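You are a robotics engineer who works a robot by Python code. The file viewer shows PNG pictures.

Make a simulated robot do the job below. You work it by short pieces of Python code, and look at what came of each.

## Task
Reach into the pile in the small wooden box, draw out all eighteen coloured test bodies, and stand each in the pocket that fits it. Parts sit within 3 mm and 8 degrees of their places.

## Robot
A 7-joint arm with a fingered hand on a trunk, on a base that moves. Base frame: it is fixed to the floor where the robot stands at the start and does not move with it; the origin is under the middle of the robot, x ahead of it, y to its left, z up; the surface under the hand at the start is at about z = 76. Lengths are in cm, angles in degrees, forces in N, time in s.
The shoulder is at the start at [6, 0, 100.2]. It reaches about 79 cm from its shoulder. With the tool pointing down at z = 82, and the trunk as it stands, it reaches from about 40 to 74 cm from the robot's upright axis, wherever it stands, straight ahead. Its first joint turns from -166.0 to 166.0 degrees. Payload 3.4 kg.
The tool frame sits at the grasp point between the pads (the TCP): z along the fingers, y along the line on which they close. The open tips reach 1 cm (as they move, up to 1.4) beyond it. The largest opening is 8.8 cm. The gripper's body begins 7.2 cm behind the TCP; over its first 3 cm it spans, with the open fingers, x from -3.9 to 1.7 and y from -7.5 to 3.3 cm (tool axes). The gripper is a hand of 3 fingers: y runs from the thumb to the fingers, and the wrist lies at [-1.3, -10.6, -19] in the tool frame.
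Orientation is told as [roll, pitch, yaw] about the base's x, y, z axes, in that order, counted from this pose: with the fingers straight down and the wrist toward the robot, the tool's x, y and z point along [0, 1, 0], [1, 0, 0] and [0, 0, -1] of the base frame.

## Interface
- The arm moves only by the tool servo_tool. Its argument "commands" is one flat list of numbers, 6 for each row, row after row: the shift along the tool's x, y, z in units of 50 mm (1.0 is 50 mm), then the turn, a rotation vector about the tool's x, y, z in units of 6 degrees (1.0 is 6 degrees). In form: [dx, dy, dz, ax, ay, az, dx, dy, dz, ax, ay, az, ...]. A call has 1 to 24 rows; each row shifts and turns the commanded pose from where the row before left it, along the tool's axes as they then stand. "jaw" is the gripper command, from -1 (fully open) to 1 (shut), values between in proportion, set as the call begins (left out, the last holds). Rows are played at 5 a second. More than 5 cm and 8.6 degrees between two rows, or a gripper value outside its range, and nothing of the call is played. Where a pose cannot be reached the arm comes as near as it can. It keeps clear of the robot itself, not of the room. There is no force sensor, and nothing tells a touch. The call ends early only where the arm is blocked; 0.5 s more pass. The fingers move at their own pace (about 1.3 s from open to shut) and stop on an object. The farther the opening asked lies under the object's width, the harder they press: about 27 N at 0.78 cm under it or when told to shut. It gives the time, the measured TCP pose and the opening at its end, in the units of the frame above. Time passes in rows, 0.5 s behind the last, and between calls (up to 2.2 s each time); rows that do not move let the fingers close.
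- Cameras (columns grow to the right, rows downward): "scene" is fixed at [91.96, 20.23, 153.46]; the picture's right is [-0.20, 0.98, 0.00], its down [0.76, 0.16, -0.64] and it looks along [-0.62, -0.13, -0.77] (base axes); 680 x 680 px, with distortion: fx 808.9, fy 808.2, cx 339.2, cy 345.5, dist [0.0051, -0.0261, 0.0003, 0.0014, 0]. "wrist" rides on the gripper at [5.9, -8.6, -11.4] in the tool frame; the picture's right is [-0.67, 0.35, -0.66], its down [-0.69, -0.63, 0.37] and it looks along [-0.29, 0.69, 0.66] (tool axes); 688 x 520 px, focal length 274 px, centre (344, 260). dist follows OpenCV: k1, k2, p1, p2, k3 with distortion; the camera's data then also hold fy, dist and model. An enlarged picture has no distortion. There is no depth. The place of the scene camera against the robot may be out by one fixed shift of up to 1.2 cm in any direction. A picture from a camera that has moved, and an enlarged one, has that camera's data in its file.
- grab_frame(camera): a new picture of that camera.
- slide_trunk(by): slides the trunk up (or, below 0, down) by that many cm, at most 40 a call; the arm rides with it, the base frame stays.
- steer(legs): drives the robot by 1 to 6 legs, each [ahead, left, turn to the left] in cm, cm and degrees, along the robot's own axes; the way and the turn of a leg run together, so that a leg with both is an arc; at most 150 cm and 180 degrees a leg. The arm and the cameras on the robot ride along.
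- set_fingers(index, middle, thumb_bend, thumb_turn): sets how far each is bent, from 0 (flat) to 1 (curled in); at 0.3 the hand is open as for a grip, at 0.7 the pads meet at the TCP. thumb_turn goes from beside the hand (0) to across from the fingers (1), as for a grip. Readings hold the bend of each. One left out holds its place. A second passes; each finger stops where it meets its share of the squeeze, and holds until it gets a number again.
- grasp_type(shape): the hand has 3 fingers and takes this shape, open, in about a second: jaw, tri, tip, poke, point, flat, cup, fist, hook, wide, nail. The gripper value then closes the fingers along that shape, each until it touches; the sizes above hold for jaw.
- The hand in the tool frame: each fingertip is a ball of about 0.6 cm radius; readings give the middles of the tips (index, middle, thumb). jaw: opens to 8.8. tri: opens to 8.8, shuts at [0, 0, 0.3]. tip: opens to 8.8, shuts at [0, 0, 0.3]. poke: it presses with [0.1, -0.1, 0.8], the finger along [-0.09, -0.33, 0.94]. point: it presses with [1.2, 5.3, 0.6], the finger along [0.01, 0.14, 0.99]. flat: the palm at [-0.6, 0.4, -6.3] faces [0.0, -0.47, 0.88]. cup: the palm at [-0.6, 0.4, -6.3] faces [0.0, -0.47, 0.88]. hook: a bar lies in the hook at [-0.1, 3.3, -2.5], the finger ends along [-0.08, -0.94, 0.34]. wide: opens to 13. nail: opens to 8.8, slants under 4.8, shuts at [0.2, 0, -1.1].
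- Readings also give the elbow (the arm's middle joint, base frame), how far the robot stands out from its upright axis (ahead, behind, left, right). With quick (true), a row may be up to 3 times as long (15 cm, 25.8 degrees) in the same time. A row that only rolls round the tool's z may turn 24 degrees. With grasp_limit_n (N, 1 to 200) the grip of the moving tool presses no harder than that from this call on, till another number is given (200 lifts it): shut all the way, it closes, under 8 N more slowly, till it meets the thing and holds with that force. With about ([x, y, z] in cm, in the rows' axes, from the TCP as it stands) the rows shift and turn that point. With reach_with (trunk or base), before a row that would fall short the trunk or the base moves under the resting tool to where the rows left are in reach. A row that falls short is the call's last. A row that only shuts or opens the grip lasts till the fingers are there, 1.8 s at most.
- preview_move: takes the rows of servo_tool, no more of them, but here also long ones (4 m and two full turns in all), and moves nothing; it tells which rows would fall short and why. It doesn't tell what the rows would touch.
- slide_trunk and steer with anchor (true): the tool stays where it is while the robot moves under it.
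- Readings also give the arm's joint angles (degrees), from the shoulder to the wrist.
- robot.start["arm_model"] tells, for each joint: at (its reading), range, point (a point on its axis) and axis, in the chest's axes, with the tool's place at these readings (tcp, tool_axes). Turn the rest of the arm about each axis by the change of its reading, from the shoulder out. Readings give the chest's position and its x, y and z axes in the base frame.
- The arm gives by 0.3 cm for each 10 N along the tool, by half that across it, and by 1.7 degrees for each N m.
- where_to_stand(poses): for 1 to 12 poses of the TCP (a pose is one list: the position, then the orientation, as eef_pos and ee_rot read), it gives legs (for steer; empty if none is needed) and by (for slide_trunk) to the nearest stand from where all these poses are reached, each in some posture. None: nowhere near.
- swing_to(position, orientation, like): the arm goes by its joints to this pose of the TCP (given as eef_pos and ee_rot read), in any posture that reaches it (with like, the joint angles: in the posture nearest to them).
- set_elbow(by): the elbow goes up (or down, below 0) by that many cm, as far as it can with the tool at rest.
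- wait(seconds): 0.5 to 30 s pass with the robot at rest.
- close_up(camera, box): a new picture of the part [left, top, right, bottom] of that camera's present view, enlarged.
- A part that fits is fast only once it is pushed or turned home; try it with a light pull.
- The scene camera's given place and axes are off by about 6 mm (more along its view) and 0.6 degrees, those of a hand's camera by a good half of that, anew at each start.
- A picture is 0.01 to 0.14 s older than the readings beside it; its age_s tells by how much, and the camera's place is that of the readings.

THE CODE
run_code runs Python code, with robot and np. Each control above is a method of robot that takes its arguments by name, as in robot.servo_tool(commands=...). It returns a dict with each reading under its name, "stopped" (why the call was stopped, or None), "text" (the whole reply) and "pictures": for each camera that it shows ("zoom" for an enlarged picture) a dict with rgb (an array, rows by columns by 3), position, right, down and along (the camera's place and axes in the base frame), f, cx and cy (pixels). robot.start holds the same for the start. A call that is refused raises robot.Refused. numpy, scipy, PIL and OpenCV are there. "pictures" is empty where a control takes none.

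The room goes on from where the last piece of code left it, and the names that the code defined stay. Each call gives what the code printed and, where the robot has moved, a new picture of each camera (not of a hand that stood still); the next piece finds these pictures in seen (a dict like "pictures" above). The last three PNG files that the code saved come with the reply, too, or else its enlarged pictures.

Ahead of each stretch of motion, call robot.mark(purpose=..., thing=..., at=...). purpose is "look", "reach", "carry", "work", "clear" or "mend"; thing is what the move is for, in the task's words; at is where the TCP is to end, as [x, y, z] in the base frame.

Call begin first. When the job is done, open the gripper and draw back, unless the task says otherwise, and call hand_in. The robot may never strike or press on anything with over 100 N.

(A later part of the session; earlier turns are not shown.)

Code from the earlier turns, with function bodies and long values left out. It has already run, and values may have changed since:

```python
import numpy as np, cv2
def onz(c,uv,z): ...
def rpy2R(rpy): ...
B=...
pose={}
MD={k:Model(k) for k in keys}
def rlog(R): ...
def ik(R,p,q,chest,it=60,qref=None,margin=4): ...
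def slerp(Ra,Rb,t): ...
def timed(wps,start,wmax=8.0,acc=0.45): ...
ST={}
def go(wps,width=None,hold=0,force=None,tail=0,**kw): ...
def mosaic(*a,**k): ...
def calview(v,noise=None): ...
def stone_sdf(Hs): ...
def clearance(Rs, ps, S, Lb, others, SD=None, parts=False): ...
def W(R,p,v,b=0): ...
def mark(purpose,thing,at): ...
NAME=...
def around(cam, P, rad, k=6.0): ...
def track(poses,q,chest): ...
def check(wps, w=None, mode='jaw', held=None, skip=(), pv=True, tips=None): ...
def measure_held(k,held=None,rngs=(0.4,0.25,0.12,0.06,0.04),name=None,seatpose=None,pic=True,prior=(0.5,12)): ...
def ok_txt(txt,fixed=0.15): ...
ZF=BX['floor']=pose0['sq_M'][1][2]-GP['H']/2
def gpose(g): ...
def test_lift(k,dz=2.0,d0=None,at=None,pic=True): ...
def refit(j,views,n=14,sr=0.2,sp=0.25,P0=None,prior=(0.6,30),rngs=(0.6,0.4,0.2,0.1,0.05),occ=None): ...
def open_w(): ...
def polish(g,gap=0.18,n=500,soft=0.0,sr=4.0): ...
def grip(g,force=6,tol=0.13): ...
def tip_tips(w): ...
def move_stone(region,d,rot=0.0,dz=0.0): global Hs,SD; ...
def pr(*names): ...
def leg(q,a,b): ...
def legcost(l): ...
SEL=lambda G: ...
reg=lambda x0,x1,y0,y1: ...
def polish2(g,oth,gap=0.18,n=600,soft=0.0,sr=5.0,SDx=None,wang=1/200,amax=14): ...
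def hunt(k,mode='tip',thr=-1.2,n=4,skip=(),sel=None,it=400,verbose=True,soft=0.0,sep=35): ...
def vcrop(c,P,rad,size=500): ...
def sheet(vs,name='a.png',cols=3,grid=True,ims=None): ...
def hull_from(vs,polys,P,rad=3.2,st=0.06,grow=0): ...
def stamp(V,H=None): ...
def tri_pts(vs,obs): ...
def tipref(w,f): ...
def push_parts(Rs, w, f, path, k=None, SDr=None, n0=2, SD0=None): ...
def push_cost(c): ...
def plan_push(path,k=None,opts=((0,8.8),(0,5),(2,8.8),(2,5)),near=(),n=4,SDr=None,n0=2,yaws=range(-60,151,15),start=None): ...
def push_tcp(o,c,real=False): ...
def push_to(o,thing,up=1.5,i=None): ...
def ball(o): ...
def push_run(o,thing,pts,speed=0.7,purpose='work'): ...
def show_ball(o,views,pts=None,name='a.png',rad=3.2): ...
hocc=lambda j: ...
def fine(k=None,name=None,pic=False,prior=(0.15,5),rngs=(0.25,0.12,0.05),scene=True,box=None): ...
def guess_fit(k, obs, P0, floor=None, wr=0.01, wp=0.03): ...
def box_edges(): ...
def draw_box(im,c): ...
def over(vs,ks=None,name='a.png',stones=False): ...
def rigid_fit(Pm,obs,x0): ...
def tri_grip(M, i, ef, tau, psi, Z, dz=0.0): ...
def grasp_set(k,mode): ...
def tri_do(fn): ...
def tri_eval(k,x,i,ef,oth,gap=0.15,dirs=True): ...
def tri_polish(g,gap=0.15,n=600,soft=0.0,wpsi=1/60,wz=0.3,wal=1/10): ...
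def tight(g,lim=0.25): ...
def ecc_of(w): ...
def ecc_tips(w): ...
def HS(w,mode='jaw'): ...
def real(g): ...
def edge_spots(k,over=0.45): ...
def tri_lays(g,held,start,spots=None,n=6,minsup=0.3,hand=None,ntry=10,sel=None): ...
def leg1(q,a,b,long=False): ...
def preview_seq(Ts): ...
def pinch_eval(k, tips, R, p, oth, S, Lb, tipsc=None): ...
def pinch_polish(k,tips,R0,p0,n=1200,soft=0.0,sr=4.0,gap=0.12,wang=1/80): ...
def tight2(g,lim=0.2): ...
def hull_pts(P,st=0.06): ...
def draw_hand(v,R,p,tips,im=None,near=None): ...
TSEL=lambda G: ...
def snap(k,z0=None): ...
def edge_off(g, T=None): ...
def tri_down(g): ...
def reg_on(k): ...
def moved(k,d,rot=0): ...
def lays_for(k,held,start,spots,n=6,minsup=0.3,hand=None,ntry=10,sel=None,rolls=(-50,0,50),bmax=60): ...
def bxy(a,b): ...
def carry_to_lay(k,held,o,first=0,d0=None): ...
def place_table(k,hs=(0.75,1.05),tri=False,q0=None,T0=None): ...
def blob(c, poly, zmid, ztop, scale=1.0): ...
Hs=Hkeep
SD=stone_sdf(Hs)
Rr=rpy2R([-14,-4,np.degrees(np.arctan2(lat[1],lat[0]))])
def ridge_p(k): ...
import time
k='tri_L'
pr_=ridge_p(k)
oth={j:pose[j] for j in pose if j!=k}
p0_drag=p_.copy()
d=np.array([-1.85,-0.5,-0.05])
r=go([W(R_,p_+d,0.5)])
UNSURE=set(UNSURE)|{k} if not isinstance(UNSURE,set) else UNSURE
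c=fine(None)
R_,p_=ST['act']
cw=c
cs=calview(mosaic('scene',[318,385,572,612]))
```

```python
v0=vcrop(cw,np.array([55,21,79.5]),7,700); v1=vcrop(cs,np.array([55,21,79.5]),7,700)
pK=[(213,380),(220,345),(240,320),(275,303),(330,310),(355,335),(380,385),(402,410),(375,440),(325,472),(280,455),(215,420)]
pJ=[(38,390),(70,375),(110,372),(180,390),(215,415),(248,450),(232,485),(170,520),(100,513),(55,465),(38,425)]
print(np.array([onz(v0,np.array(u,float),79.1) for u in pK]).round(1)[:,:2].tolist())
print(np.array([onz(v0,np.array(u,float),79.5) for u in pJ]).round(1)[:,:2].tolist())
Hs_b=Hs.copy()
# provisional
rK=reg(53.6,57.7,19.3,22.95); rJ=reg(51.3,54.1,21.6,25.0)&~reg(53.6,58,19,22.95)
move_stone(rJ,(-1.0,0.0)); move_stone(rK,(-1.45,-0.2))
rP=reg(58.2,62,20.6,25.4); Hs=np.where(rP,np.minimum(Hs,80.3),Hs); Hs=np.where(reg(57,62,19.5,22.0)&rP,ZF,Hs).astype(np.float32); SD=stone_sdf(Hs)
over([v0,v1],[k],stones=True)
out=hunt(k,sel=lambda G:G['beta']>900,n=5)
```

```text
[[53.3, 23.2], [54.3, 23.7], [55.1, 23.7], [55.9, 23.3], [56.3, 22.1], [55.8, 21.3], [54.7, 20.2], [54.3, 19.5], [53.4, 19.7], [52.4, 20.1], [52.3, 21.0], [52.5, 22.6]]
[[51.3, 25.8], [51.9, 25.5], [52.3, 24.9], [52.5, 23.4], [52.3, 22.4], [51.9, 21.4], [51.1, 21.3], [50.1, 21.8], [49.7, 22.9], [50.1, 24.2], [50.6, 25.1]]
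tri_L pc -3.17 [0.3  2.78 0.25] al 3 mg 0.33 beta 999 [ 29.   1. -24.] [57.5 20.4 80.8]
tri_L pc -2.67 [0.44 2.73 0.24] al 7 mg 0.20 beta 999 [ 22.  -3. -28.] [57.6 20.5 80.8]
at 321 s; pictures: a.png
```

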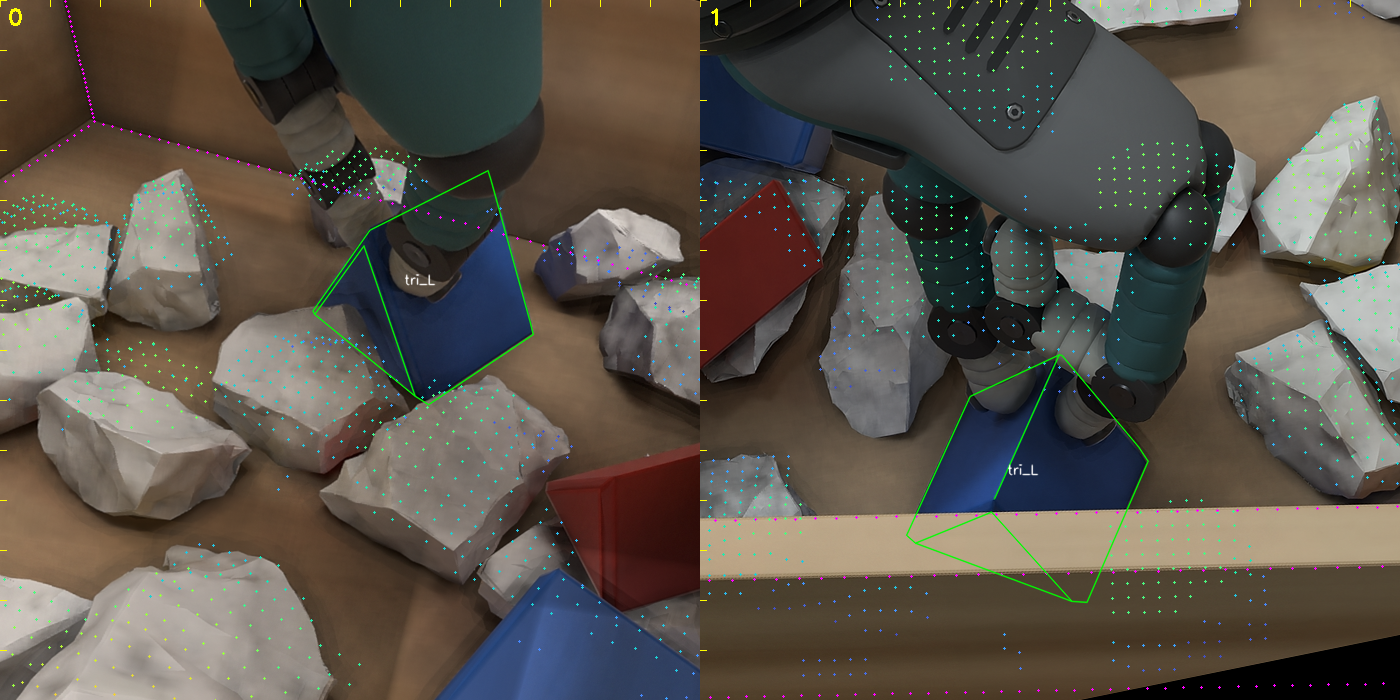

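```python
g=out[0]; tight(g,0.45); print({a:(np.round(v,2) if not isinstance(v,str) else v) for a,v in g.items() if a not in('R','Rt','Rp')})
pr('release','auto_path','check','lays_for','edge_spots','tri_lays','carry_to_lay','set_down')
```

```text
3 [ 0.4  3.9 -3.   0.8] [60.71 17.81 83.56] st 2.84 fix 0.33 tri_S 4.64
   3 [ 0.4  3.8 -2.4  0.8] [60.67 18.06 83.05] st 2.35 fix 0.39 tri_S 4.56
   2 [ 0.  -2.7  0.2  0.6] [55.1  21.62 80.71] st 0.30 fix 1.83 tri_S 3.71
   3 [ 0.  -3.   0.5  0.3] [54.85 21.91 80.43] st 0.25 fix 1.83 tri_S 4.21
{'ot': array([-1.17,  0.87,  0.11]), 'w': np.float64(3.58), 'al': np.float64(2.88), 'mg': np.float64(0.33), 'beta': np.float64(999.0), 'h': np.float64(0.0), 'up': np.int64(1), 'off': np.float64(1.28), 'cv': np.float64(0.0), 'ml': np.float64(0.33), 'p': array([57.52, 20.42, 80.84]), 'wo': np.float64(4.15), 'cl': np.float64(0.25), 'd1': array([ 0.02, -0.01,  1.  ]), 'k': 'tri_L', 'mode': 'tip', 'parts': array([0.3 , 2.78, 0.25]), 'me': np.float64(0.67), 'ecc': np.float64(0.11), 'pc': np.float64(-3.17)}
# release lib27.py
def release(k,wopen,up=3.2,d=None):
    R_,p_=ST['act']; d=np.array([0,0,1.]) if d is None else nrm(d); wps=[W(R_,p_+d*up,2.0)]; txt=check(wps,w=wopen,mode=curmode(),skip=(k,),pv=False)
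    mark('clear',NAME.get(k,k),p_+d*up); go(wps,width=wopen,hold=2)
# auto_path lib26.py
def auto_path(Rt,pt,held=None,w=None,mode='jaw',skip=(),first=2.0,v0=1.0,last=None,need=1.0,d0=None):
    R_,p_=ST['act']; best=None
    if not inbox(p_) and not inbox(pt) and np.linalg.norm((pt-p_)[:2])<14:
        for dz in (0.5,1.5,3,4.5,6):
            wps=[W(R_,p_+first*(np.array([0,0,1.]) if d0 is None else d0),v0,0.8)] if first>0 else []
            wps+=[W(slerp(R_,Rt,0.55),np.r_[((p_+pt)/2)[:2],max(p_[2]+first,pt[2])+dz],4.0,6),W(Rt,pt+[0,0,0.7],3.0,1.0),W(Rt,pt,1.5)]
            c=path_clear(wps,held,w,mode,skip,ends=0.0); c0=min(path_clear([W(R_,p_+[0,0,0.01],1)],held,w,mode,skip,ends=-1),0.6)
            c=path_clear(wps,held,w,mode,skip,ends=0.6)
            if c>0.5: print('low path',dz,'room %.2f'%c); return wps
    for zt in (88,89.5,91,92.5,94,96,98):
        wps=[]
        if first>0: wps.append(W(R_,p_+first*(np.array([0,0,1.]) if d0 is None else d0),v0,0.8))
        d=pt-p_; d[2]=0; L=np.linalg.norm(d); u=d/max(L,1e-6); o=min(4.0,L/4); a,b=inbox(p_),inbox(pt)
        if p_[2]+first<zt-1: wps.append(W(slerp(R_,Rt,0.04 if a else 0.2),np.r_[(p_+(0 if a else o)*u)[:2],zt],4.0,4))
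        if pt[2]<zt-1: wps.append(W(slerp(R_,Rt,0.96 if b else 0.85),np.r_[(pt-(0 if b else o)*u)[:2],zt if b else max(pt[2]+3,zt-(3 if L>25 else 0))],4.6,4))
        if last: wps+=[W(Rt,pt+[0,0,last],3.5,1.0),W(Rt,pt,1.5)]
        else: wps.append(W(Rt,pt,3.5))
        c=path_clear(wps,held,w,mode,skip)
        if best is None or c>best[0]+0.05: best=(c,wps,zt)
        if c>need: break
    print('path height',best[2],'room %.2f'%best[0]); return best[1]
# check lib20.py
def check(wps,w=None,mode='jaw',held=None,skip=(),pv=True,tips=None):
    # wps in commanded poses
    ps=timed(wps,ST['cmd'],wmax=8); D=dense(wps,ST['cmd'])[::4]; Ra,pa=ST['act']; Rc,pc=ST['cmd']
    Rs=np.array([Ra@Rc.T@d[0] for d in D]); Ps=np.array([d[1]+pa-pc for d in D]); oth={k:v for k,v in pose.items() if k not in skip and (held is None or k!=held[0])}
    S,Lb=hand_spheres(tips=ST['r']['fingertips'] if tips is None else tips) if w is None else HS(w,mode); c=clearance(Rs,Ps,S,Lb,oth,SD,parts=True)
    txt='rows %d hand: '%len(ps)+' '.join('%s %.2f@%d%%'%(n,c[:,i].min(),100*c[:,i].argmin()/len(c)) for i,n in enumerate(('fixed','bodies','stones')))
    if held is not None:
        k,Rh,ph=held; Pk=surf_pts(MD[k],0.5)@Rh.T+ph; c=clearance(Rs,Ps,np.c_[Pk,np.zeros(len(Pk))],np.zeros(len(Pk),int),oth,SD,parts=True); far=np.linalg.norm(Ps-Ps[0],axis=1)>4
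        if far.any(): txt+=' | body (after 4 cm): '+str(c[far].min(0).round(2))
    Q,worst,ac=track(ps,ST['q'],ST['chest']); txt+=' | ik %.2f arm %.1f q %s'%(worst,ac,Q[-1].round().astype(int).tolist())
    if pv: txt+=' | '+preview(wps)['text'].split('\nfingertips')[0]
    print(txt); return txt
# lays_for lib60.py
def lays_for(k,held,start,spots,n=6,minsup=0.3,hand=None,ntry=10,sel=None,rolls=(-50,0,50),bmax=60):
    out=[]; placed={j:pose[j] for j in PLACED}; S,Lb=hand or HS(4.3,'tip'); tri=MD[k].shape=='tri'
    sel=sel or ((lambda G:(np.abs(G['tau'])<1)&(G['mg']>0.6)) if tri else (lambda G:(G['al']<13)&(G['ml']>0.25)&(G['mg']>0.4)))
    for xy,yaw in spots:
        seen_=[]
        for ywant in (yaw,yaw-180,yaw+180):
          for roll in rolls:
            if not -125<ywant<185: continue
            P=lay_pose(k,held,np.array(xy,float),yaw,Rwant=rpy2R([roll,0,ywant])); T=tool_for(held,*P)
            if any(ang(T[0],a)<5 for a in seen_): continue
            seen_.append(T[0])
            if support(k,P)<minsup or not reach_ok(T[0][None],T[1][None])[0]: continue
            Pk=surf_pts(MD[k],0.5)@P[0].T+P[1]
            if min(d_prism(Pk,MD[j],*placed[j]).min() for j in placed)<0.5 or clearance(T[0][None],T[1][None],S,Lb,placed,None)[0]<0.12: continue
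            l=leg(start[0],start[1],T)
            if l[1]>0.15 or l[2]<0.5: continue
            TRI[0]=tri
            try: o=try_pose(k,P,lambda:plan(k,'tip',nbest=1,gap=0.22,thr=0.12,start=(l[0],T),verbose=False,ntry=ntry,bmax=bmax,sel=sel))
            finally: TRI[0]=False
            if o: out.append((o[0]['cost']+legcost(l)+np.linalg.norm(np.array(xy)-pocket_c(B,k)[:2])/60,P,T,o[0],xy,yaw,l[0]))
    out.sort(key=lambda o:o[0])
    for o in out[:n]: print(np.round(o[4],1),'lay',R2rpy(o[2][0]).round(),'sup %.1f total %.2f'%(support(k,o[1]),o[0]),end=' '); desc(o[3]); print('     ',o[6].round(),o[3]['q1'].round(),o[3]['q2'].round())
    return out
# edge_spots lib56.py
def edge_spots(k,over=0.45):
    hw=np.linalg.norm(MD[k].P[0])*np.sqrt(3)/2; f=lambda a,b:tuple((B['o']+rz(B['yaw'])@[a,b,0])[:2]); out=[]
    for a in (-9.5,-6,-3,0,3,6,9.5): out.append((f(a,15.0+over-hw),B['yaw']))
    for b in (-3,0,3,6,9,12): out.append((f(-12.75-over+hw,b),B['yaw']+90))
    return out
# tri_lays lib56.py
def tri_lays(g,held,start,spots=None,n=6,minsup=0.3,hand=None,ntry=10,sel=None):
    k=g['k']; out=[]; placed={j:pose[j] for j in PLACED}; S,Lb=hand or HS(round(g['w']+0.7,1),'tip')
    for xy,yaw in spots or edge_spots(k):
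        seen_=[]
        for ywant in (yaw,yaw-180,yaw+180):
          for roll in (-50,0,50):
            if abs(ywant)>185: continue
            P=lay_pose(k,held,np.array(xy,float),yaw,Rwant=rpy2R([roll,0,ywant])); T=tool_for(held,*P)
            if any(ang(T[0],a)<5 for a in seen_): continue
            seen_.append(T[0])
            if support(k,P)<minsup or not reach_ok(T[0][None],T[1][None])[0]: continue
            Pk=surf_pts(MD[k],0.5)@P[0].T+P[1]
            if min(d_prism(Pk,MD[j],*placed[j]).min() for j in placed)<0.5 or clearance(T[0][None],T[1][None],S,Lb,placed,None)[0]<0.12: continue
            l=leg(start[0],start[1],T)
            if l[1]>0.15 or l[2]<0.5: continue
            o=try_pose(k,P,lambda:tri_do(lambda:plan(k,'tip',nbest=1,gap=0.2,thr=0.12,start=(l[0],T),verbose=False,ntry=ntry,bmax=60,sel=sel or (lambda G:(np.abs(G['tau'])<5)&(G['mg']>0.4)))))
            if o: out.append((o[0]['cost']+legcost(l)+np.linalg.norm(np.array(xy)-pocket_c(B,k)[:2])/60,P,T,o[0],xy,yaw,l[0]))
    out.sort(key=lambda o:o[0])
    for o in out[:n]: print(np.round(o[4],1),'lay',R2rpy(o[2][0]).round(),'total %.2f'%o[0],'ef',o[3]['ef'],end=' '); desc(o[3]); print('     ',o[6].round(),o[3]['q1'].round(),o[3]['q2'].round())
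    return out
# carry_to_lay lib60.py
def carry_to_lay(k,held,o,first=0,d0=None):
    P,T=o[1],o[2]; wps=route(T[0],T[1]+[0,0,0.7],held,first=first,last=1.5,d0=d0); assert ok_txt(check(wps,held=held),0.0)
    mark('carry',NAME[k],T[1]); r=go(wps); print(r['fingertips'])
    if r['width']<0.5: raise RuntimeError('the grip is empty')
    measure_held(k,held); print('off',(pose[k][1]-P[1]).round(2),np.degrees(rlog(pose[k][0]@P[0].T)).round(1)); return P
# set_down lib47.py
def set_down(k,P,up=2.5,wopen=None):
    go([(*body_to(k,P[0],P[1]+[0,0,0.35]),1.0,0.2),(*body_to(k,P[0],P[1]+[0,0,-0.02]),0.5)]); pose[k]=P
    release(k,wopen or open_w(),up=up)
at 321 s; pictures: none, as the robot has not moved
```

```python
Rg,pg=gpose(g); Rb,pb=pose[k]; held=(k,Rg.T@Rb,Rg.T@(pb-pg))
l=leg(ST['q'],ST['act'],(Rg,pg)); print(l[0].round(),l[1:])
sp=[s for s in edge_spots(k) if abs(s[1]-B['yaw']-90)<1]+[(tuple(bxy(-12.75-0.45+np.linalg.norm(MD[k].P[0])*np.sqrt(3)/2,b)[:2]),B['yaw']+90) for b in (-1.5,1.5,-6,-9)]
t0=time.time(); L=lays_for(k,held,(l[0],(Rg,pg)),sp); print(time.time()-t0)
```

```text
[-31.  38. -11. 104.  47.  -6.  11.] (np.float64(0.017864691804483614), np.float64(4.0), np.float64(43.472001562533165), np.float64(122.35880445972154), np.float64(96.85717403554654), np.float64(6.17400513664236))
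[43.4 -6.3] lay [29.  1. 89.] sup 1.1 total 0.58 tri_L tip cost -0.59 cl 0.52 al 0 cv 0 mg 0.75/1.93 beta -33 h 0.90 w 3.34 lift 0.5 pick [ 58 -30  -1] place [-33  -1  91]
      [  13.   54.  -11.   71.   33.   95. -110.] [  42.   55.   -5.  113.   93.   90. -121.] [  17.   60.   -9.   62.   64.   64. -156.]
[43.4 -7.8] lay [29.  1. 89.] sup 1.1 total 0.90 tri_L tip cost -0.37 cl 0.46 al 0 cv 0 mg 1.05/1.93 beta -38 h 1.20 w 3.34 lift 0.1 pick [ 52  30 180] place [-38  -1  31]
      [  14.   55.  -11.   69.   32.   97. -111.] [ -23.   43.  -14.  100.  -27.   68. -121.] [ 14.  44.  11.  95.  31. -12. -87.]
[43.4 -6.3] lay [ 29.   1. -91.] sup 1.1 total 1.94 tri_L tip cost 0.57 cl 0.52 al 0 cv 0 mg 0.75/1.93 beta 38 h 0.90 w 3.34 lift 0.9 pick [ -52   29 -178] place [ 38  -1 -90]
      [-83.  61. -78. 138.  55.  18.  72.] [-10.  62. -55.  89.  59. 103.  87.] [-51.  84. -76.  89.  58.  28.  84.]
[43.4 -7.8] lay [ 29.   1. -91.] sup 1.1 total 2.04 tri_L tip cost 0.71 cl 0.52 al 0 cv 0 mg 0.75/1.93 beta 38 h 0.90 w 3.34 lift 0.9 pick [ -52   29 -178] place [ 38  -1 -90]
      [-80.  58. -77. 138.  55.  15.  68.] [ -7.  63. -54.  86.  58. 104.  87.] [-51.  84. -76.  89.  58.  28.  84.]
3.557863235473633
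at 321 s; pictures: none, as the robot has not moved
```

```python
R_,p_=ST['act']; tgt=pg+[0,0,2.0]
for zt in (84.0,85,86,87):
    wps=[W(R_,p_+[0,0,1.5],1.5,0.6),W(slerp(R_,Rg,0.5),np.r_[(p_+tgt)[:2]/2,zt],3.0,2),W(Rg,tgt+[0,0,0.8],2.5,0.6),W(Rg,tgt,1.5)]
    print(zt); check(wps,w=4.15,mode='tip',skip=(k,),pv=zt==84.0)
```

```text
84.0
rows 15 hand: fixed 0.17@84% bodies 2.51@0% stones 0.71@0% | ik 0.02 arm 3.9 q [5, 38, 32, 104, 76, -22, -37] | every row is in reach
85
rows 15 hand: fixed 0.21@89% bodies 2.51@0% stones 0.71@0% | ik 0.02 arm 3.9 q [0, 37, 26, 104, 77, -20, -35]
86
rows 15 hand: fixed 0.24@90% bodies 2.51@0% stones 0.71@0% | ik 0.01 arm 3.9 q [-5, 35, 20, 104, 77, -17, -33]
87
rows 15 hand: fixed 0.25@92% bodies 2.51@0% stones 0.71@0% | ik 0.02 arm 3.9 q [-11, 34, 13, 104, 78, -14, -31]
at 321 s; pictures: scene, wrist
```

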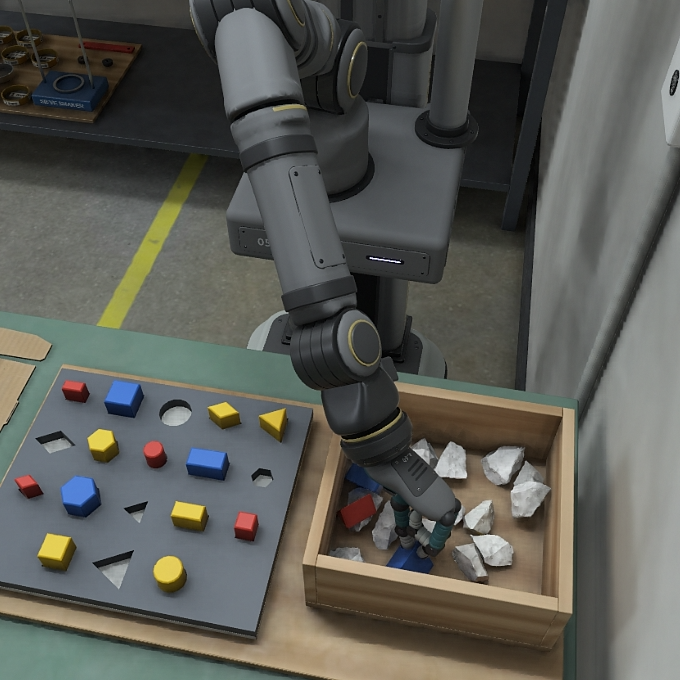

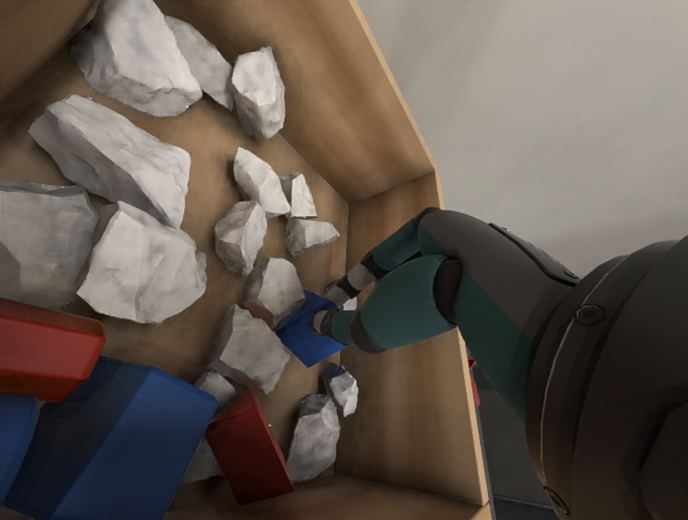

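```python
wps=[W(R_,p_+[0,0,1.5],1.5,0.6),W(slerp(R_,Rg,0.5),np.r_[(p_+tgt)[:2]/2+[-1.0,0],85.0],3.0,2),W(Rg,tgt+[-0.5,0,0.8],2.5,0.6),W(Rg,tgt,1.5)]
check(wps,w=4.15,mode='tip',skip=(k,))
ps=timed(wps,ST['cmd'],wmax=8); Q,worst,ac=track(ps,ST['q'],ST['chest']); print(np.round(Q[::2]))
L=lays_for(k,held,(Q[-1],(Rg,pg)),sp)
```

```text
rows 15 hand: fixed 0.33@98% bodies 2.51@0% stones 0.71@0% | ik 0.02 arm 3.9 q [5, 38, 32, 104, 76, -23, -37] | every row is in reach
[[  9.  41.  31.  94.  27.  15. -85.]
 [ 10.  39.  31.  98.  33.  10. -78.]
 [ 10.  37.  32. 102.  41.   4. -70.]
 [ 10.  34.  32. 105.  49.  -2. -62.]
 [  8.  34.  31. 106.  57.  -8. -54.]
 [  7.  35.  32. 107.  65. -14. -47.]
 [  6.  36.  32. 106.  74. -20. -41.]
 [  5.  38.  32. 104.  76. -23. -37.]]
[43.4 -6.3] lay [ 29.   1. -91.] sup 1.1 total 1.61 tri_L tip cost 0.63 cl 0.46 al 0 cv 0 mg 1.05/1.93 beta -38 h 1.20 w 3.34 lift 0.1 pick [ 52  30 180] place [-38  -1  31]
      [ 14.  17.  24. 138.  92. -47.   5.] [  3.  45.  21.  99. 133. -79.  74.] [ -6.  44. -13.  95. 161.  10. 157.]
[43.4 -7.8] lay [ 29.   1. -91.] sup 1.1 total 1.65 tri_L tip cost 0.64 cl 0.46 al 0 cv 0 mg 0.75/1.93 beta -38 h 0.90 w 3.34 lift 0.1 pick [ 52  30 180] place [-38  -1  31]
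      [ 16.  17.  23. 138.  89. -45.   5.] [  5.  44.  21. 100. 132. -78.  73.] [ -6.  43. -13.  95. 161.  10. 157.]
at 321 s; pictures: scene, wrist
```

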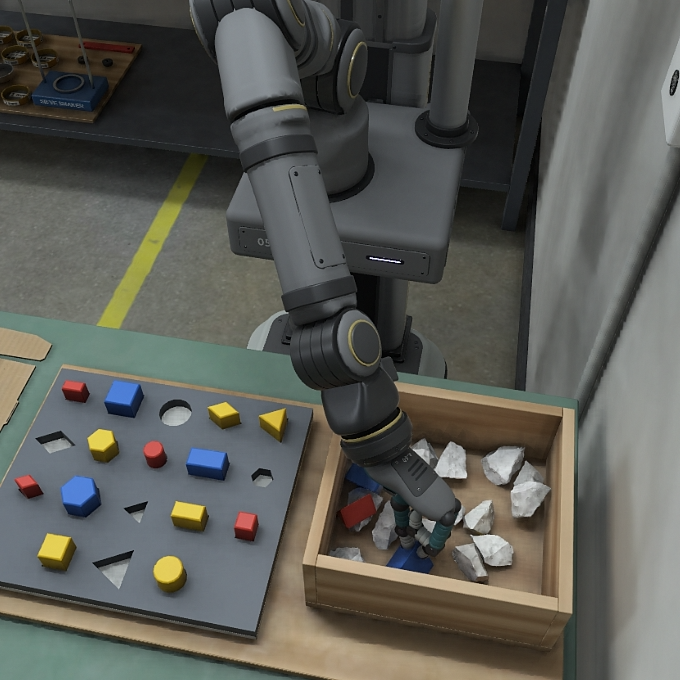

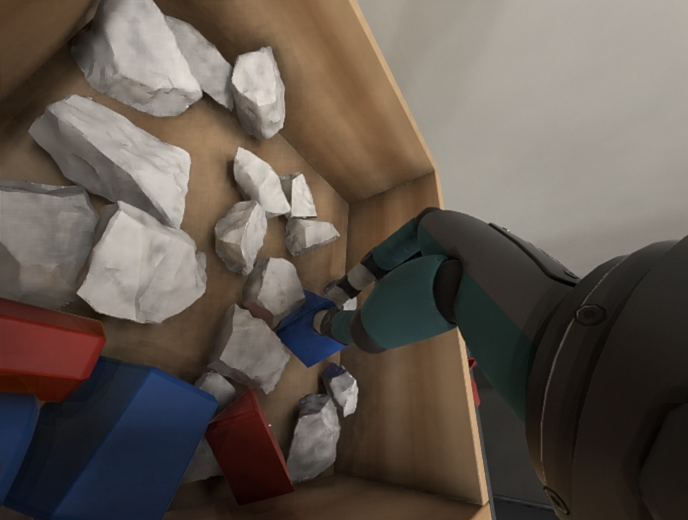

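```python
pr('preview_seq','leg','long_path','track')
qg=Q[-1].copy()
Tl=(rpy2R([29,1,89]),np.array([43.4,-6.3,81.8]))
print(leg(qg,(Rg,pg),Tl))
for mid in ([0,0,30],[-10,0,40],[0,10,30],[0,-10,30],[10,-15,20],[10,15,20]):
    Tm=(rpy2R(mid),np.array([53,13,91.]))
    l1=leg(qg,(Rg,pg),Tm); l2=leg(l1[0],Tm,Tl); print(mid,l1[0].round(),np.round(l1[1:3],2),l2[0].round(),np.round(l2[1:3],2))
```

```text
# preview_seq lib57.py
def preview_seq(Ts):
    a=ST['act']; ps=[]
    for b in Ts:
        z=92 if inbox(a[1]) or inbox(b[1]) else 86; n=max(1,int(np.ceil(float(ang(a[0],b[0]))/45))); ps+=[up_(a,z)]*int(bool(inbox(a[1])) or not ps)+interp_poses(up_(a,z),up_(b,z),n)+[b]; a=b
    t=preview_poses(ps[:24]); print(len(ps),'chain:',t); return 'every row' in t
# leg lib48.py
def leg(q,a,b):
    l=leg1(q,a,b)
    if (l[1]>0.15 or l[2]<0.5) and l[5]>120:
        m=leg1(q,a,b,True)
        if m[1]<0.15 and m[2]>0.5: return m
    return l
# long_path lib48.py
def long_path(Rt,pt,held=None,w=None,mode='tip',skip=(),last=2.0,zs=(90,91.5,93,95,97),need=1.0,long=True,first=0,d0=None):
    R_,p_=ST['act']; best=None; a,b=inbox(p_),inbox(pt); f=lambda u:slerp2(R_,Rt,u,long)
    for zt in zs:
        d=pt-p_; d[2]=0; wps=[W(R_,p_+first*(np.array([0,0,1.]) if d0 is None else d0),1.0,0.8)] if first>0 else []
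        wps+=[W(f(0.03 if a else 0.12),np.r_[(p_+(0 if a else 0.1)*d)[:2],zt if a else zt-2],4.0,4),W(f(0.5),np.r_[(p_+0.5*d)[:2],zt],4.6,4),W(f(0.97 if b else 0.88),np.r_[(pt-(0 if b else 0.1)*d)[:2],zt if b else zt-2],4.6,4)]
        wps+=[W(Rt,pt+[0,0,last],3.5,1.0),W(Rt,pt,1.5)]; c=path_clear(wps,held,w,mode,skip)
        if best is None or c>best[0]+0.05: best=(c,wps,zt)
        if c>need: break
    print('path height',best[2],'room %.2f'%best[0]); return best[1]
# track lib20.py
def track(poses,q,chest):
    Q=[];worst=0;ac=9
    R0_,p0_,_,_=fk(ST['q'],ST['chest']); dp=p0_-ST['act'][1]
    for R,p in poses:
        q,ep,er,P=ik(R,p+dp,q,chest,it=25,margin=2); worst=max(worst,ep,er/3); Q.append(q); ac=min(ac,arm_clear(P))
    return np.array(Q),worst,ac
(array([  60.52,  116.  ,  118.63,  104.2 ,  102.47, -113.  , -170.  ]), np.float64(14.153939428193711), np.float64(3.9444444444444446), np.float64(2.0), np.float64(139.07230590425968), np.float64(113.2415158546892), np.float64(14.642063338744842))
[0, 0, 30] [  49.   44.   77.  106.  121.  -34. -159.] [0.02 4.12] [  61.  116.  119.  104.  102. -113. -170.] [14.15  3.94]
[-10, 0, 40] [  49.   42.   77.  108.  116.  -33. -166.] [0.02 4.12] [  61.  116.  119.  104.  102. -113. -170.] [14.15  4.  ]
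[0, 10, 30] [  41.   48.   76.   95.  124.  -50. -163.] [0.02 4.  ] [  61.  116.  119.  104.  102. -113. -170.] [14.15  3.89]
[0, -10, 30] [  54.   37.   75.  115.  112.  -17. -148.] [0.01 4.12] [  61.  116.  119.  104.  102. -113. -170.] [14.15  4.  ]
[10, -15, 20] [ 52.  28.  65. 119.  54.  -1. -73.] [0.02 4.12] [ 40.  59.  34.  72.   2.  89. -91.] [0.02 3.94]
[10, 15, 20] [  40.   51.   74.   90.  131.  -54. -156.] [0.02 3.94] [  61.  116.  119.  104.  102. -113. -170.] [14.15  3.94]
at 321 s; pictures: none, as the robot has not moved
```

```python
mark('reach',NAME[k],pg)
go([W(R_,p_+[0,0,0.9],1.0)],width=1.6,hold=1) if False else None
go(wps,width=g['wo'],hold=1)
c=fine(k,prior=(0.3,6)); snap(k,ZF); R_,p_=ST['act']
cs=calview(mosaic('scene',[318,385,572,612]))
over([vcrop(c,pose[k][1],6,700),vcrop(cs,pose[k][1],6,700)],[k],stones=True)
```

```text
16 rows t 326.5  at [57.49 20.46 82.63] [28.8, 1.2, -24.4] w 3.9 | act-cmd [ 0.06  0.2  -0.42] [-0.25  0.02 -0.18] q [8, 41, 36, 104, 74, -25, -38] chest 100.46
cam {'n': 156, 'inl': 0.99, 'rot': array([0.  , 0.1 , 0.01]), 'sh': array([ 0.02, -0.14,  0.03])}
tri_L moved [ 0.03 -0.01  0.02] [-0.   0.3  0.8] {'inl': [0.55, 0.6], 'med': 0.0066}
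snap [ 0.    0.   -0.02] 0.3
at 326 s; pictures: scene, wrist, a.png
```

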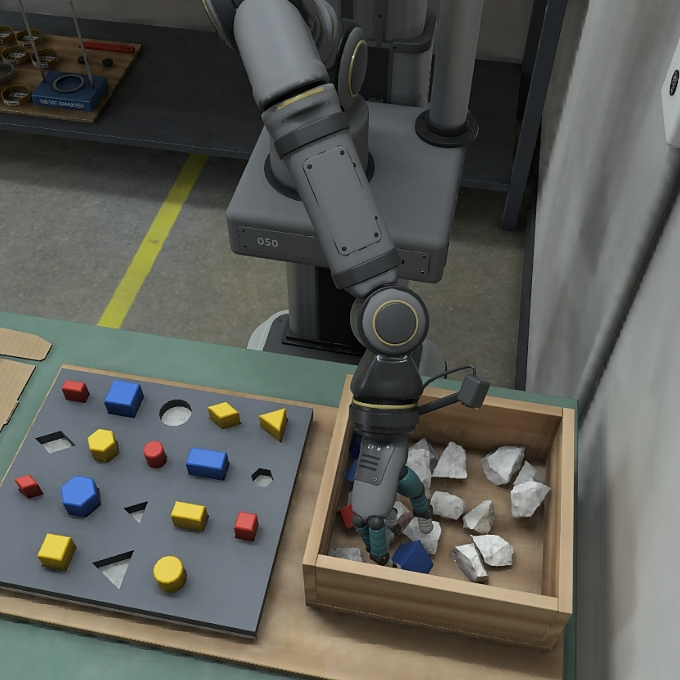

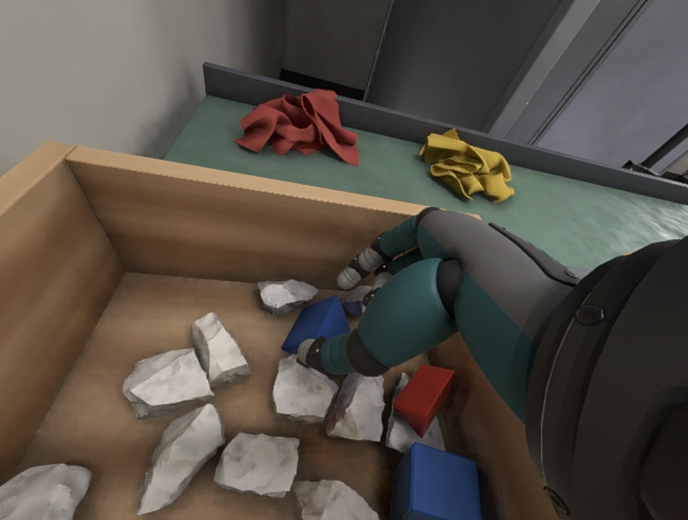

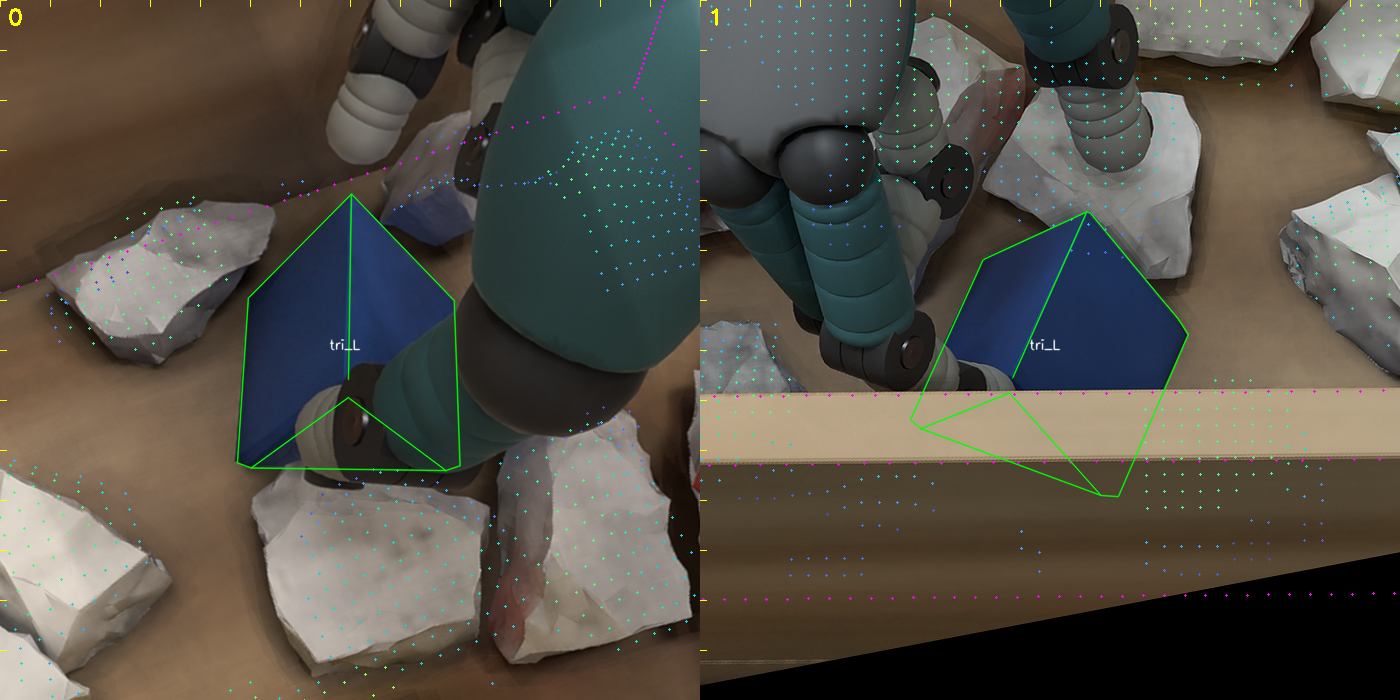

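```python
v0=vcrop(c,pose[k][1],6,700); v1=vcrop(cs,pose[k][1],6,700)
print(ST['r']['fingertips'],tip_tips(4.15).round(2))
try: tri_pts(v0,v1,[((318,662),(483,93)),((470,628),(338,92)),((488,508),(285,188)),((252,500),(487,272))])
except Exception as e: print(e)
g=polish(g); tight(g,0.4)
```

```text
[[0.04, 2.57, 0.34], [-0.67, -0.22, -4.01], [-0.17, -2.72, 0.37]] [[ 0.02  2.68  0.3 ]
 [-0.8  -0.33 -3.85]
 [ 0.   -2.7   0.21]]
tri_pts() takes 2 positional arguments but 3 were given
polished: room [0.32 2.69 0.3 ] al 4 mg 0.30 w 3.58 open 4.35 ecc 0.21 turned 2 [ 30.   2. -24.]
   3 [ 0.4  4.  -3.   0.8] [60.68 17.73 83.54] st 2.81 fix 0.36 tri_S 4.58
   2 [ 0.  -2.8  0.2  0.6] [54.94 21.67 80.76] st 0.30 fix 1.88 tri_S 3.73
   3 [ 0.  -3.1  0.5  0.3] [54.68 21.97 80.49] st 0.31 fix 1.89 tri_S 4.24
at 326 s; pictures: none, as the robot has not moved
```

```python
for a,b in [((318,662),(483,93)),((470,628),(338,92)),((488,508),(285,188)),((252,500),(487,272)),((285,535),(498,150))]:
    P,e=tri_pts([v0,v1],{0:a,1:b}); print(P.round(2),e)
```

```text
[52.92 22.85 79.7 ] [0.01, 0.01]
[52.65 20.39 79.17] [0.09, 0.09]
[54.4  19.38 78.94] [0.01, 0.01]
[55.96 22.92 78.8 ] [0.01, 0.01]
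[54.57 22.9  80.79] [0.17, 0.17]
at 326 s; pictures: none, as the robot has not moved
```

```python
g=dict(g,wo=4.15)
r=grip(g,force=7)
Ll=L[0] if L else None
held=test_lift(k,2.0,at=(43.4,-6.3,81.8))
```

```text
room [0.4  2.69 0.3 ]
3 rows t 327.4  at [57.4  20.6  81.05] [30.5, 1.6, -24.3] w 3.94 | act-cmd [ 0.02  0.22 -0.2 ] [-0.27  0.18 -0.35] q [9, 44, 36, 104, 66, -25, -30] chest 100.46
cam {'n': 159, 'inl': 0.98, 'rot': array([ 0.06,  0.13, -0.09]), 'sh': array([ 0.06, -0.12, -0.02])}
tri_L moved [-0.01 -0.01  0.01] [-0.   0.4 -0.5] {'inl': [0.61, 0.63], 'med': 0.0055}
reached (tool axes) [ 0.13 -0.03 -0.11]
1 rows t 328.3  at [57.36 20.62 80.85] [30.4, 1.7, -24.3] w 4.18 | act-cmd [-0.03  0.3  -0.24] [-0.13 -0.06  0.  ] q [9, 44, 36, 104, 65, -25, -30] chest 100.46
then [ 0.1  -0.17  0.09]
1 rows t 330.7  at [57.44 20.59 80.94] [30.4, 1.6, -24.3] w 3.29 | act-cmd [ 0.06  0.27 -0.15] [-0.2  -0.06 -0.06] q [9, 44, 36, 104, 65, -25, -29] chest 100.46
planned 3.58 [[0.04, 2.57, 0.34], [-0.73, -0.27, -4.49], [0.0, -1.75, 0.23]]
cam {'n': 157, 'inl': 0.99, 'rot': array([ 0.08,  0.1 , -0.14]), 'sh': array([ 0.01, -0.2 , -0.12])}
tri_L moved [0.22 0.05 0.03] [ 0.1  0.4 -3.1] {'inl': [0.6, 0.63], 'med': 0.0065}
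3 rows t 331.8  at [57.44 20.49 82.93] [30.4, 1.6, -24.3] w 3.29 | act-cmd [ 0.06  0.17 -0.16] [-0.18 -0.12 -0.01] q [8, 40, 36, 104, 72, -24, -34] chest 100.46
[[0.04, 2.57, 0.34], [-0.68, -0.11, -4.94], [0.0, -1.75, 0.23]]
cam {'n': 160, 'inl': 0.99, 'rot': array([ 0.15,  0.15, -0.12]), 'sh': array([ 0.02, -0.07, -0.16])}
tri_L moved [ 0.01 -0.07 -0.18] [-0.1  0.7  0.5] {'inl': [0.55, 0.65], 'med': 0.0072}
slip [-0.02  0.01  0.01] [ 0.6 -0.4 -0.3]
at 332 s; pictures: scene, wrist, a.png
```

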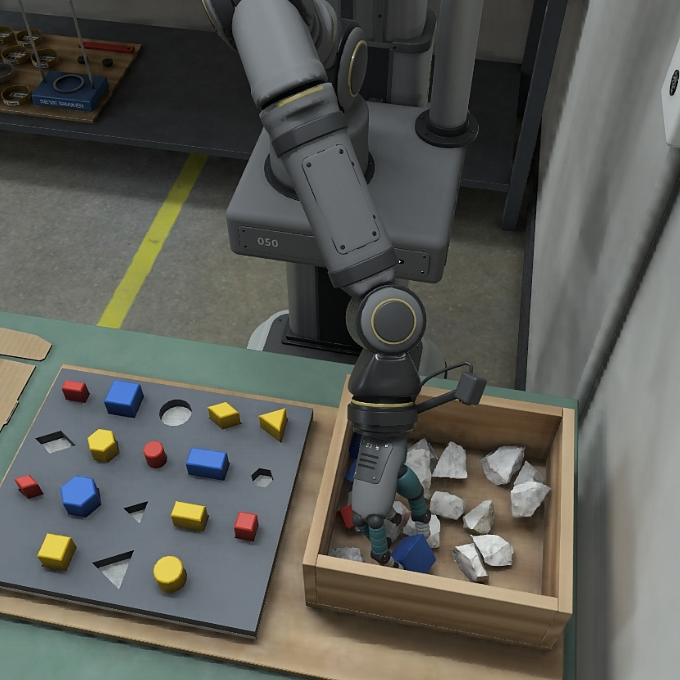

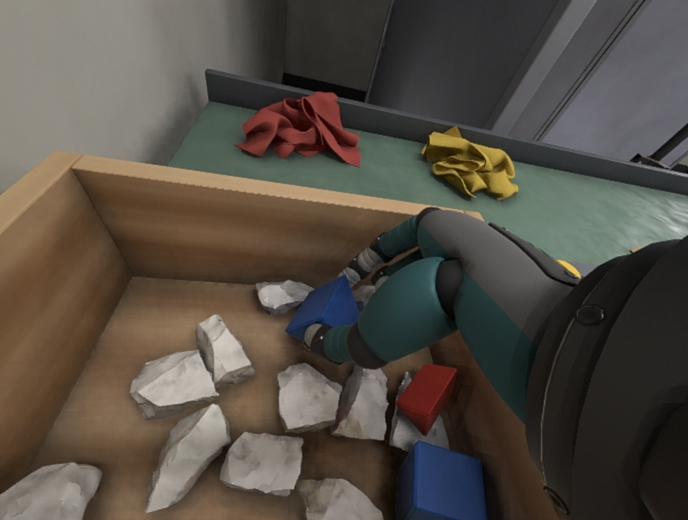

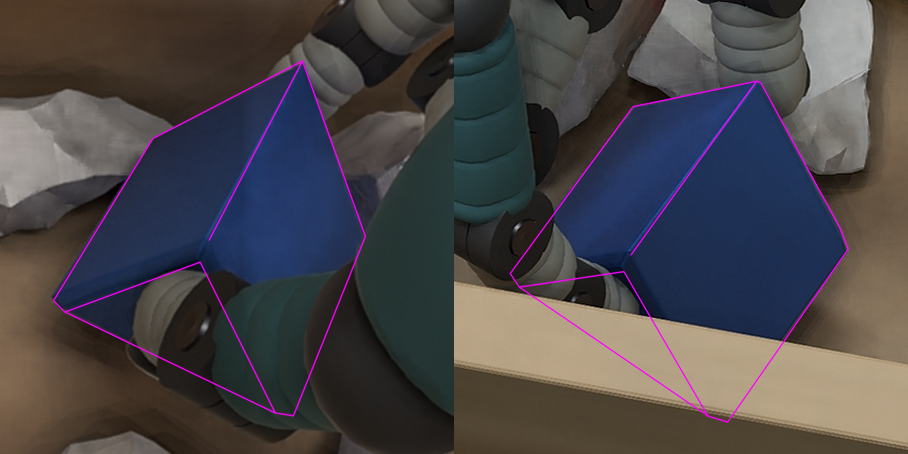

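```python
R_,p_=ST['act']; qn=np.array([-10,42,10,100,30,15,-20.])
qn,ep,er,_=ik(rpy2R([0,-10,30]),np.array([53,13,91.]),np.array([10,30,10,110,20,20,-60.]),ST['chest'],it=60)
print(qn.round(),ep,er)
L=lays_for(k,held,(qn,(rpy2R([0,-10,30]),np.array([53,13,91.]))),sp)
L2=lays_for(k,held,(ST['q'],ST['act']),sp)
```

```text
[ 23.  17.  34. 115.  46.  10. -67.] 0.00874216347242375 0.04255314350119058
[43.4 -6.3] lay [31.  1. 91.] sup 1.1 total 0.67 tri_L tip cost -0.44 cl 0.52 al 0 cv 0 mg 1.05/1.93 beta -33 h 1.20 w 3.34 lift 0.5 pick [ 58 -30  -1] place [-33  -1  91]
      [ 33.  60.  25.  66.   7.  94. -95.] [  77.   63.   31.  113.   70.   63. -117.] [  38.   64.   32.   62.   25.   52. -142.]
[43.4 -7.8] lay [31.  1. 91.] sup 1.1 total 0.90 tri_L tip cost -0.33 cl 0.46 al 0 cv 0 mg 0.75/1.93 beta -38 h 0.90 w 3.34 lift 0.1 pick [ 52  30 180] place [-38  -1  31]
      [ 34.  61.  24.  64.   6.  96. -96.] [   7.   45.   24.  100.  -50.   79. -106.] [ -4.  43. -11.  95. -15. -10. -28.]
[43.4 -7.8] lay [ 31.   1. -89.] sup 1.1 total 2.20 tri_L tip cost 0.42 cl 0.52 al 0 cv 0 mg 1.05/1.93 beta 38 h 1.20 w 3.34 lift 0.9 pick [ -52   29 -178] place [ 38  -1 -90]
      [ 55.  33.  63. 140.  75. -64.   6.] [ 72.  73.  67.  87. 151. -87. -33.] [ 21.  54.  33.  89.  79. -57.  -9.]
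[43.4 -6.3] lay [ 31.   1. -89.] sup 1.1 total 2.21 tri_L tip cost 0.45 cl 0.52 al 0 cv 0 mg 1.05/1.93 beta 38 h 1.20 w 3.34 lift 0.9 pick [ -52   29 -178] place [ 38  -1 -90]
      [ 51.  31.  61. 140.  77. -64.   7.] [ 72.  72.  66.  89. 152. -85. -32.] [ 20.  53.  31.  89.  80. -56.  -8.]
[43.4 -6.3] lay [ 31.   1. -89.] sup 1.1 total 1.74 tri_L tip cost 0.59 cl 0.46 al 0 cv 0 mg 1.05/1.93 beta -38 h 1.20 w 3.34 lift 0.1 pick [ 52  30 180] place [-38  -1  31]
      [ 18.  18.  28. 140.  85. -48.  10.] [  7.  46.  25.  99. 130. -81.  75.] [ -7.  44. -15.  95. 159.  10. 160.]
[43.4 -7.8] lay [ 31.   1. -89.] sup 1.1 total 1.78 tri_L tip cost 0.60 cl 0.46 al 0 cv 0 mg 0.75/1.93 beta -38 h 0.90 w 3.34 lift 0.1 pick [ 52  30 180] place [-38  -1  31]
      [ 21.  17.  27. 140.  83. -46.  10.] [  8.  46.  25. 100. 129. -80.  74.] [ -7.  44. -15.  95. 158.  10. 160.]
at 332 s; pictures: none, as the robot has not moved
```

```python
o=L[0]; T=o[2]; res=[]
import itertools, io, contextlib
def mk(mid,zt=91.5,xy=(52,12)):
    Rm=rpy2R(mid)
    return [W(R_,p_+[-0.5,0,2.5],2.0,1),W(slerp(R_,Rm,0.15),np.r_[p_[:2]+[-1.2,0],zt-1],4.0,3),W(Rm,np.r_[xy,zt+0.5],4.6,4),W(slerp(Rm,T[0],0.85),np.r_[T[1][:2]+[1,3],zt-3],4.6,4),W(T[0],T[1]+[0,0,2.2],3.5,1.0),W(T[0],T[1]+[0,0,0.7],1.5)]
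for mid in itertools.product((0,10,20,30),(-10,-18,-26),(0,15,30)):
    wps=mk(mid); ps=timed(wps,ST['cmd'],wmax=8); Q,worst,ac=track(ps,ST['q'],ST['chest'])
    res.append((worst>0.15,np.abs(np.diff(Q,axis=0)).sum()+5*len(ps),mid,len(ps),np.abs(np.diff(Q,axis=0)).max().round(1),Q[-1].round(),round(ac,1)))
res.sort(key=lambda r:r[:2])
for r_ in res[:8]: print(r_)
```

```text
(np.False_, np.float64(572.7137299179717), (30, -10, 15), 18, np.float64(17.9), array([ 34.,  59.,  26.,  67.,   7.,  95., -95.]), np.float64(3.9))
(np.False_, np.float64(577.3165151740332), (20, -10, 0), 19, np.float64(13.0), array([ 31.,  57.,  21.,  67.,  11.,  95., -97.]), np.float64(3.9))
(np.False_, np.float64(600.3782106848804), (30, -18, 30), 19, np.float64(15.1), array([ 44.,  64.,  45.,  67.,  -8.,  95., -86.]), np.float64(3.9))
(np.False_, np.float64(620.460361928752), (20, -18, 30), 19, np.float64(16.0), array([ 44.,  64.,  44.,  67.,  -7.,  95., -86.]), np.float64(3.9))
(np.False_, np.float64(635.8839465482777), (10, -18, 30), 19, np.float64(17.2), array([ 44.,  64.,  44.,  67.,  -7.,  95., -86.]), np.float64(3.9))
(np.False_, np.float64(653.6286393358656), (30, -10, 0), 18, np.float64(23.8), array([ 45.,  65.,  46.,  67.,  -9.,  95., -85.]), np.float64(3.9))
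(np.False_, np.float64(655.8229351700825), (30, -26, 30), 19, np.float64(25.0), array([ 51.,  74.,  63.,  67., -23.,  97., -77.]), np.float64(3.9))
(np.False_, np.float64(665.0618022136787), (30, -18, 15), 19, np.float64(24.4), array([ 49.,  70.,  57.,  67., -18.,  96., -80.]), np.float64(3.9))
at 332 s; pictures: none, as the robot has not moved
```

```python
wps=mk((20,-10,0)); txt=check(wps,held=held); assert ok_txt(txt,0.0)
P=o[1]; mark('carry',NAME[k],T[1]); r=go(wps); print(r['fingertips'])
assert r['width']>2.5
measure_held(k,held); print('off',(pose[k][1]-P[1]).round(2),np.degrees(rlog(pose[k][0]@P[0].T)).round(1))
```

```text
rows 19 hand: fixed 0.48@0% bodies 1.33@99% stones 2.29@0% | body (after 4 cm): [0.95 0.69 4.19] | ik 0.02 arm 3.9 q [31, 57, 21, 67, 11, 95, -97] | every row is in reach
19 rows t 336.1  at [43.68 -6.64 82.65] [31.0, 0.6, 91.0] w 3.29 | act-cmd [ 0.03  0.11 -0.16] [ 0.09  0.05 -0.28] q [36, 59, 29, 67, 5, 94, -93] chest 100.36
[[0.04, 2.57, 0.34], [-0.68, -0.11, -4.94], [0.16, -1.87, 0.23]]
cam {'n': 121, 'inl': 0.89, 'rot': array([0.01, 0.06, 0.07]), 'sh': array([-0.  ,  0.12, -0.05])} body {'inl': [0.73, 0.32], 'med': 0.002}
off [-0.12  0.12  0.87] [-1.1  0.9 -2.3]
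at 336 s; pictures: scene, wrist, a.png
```

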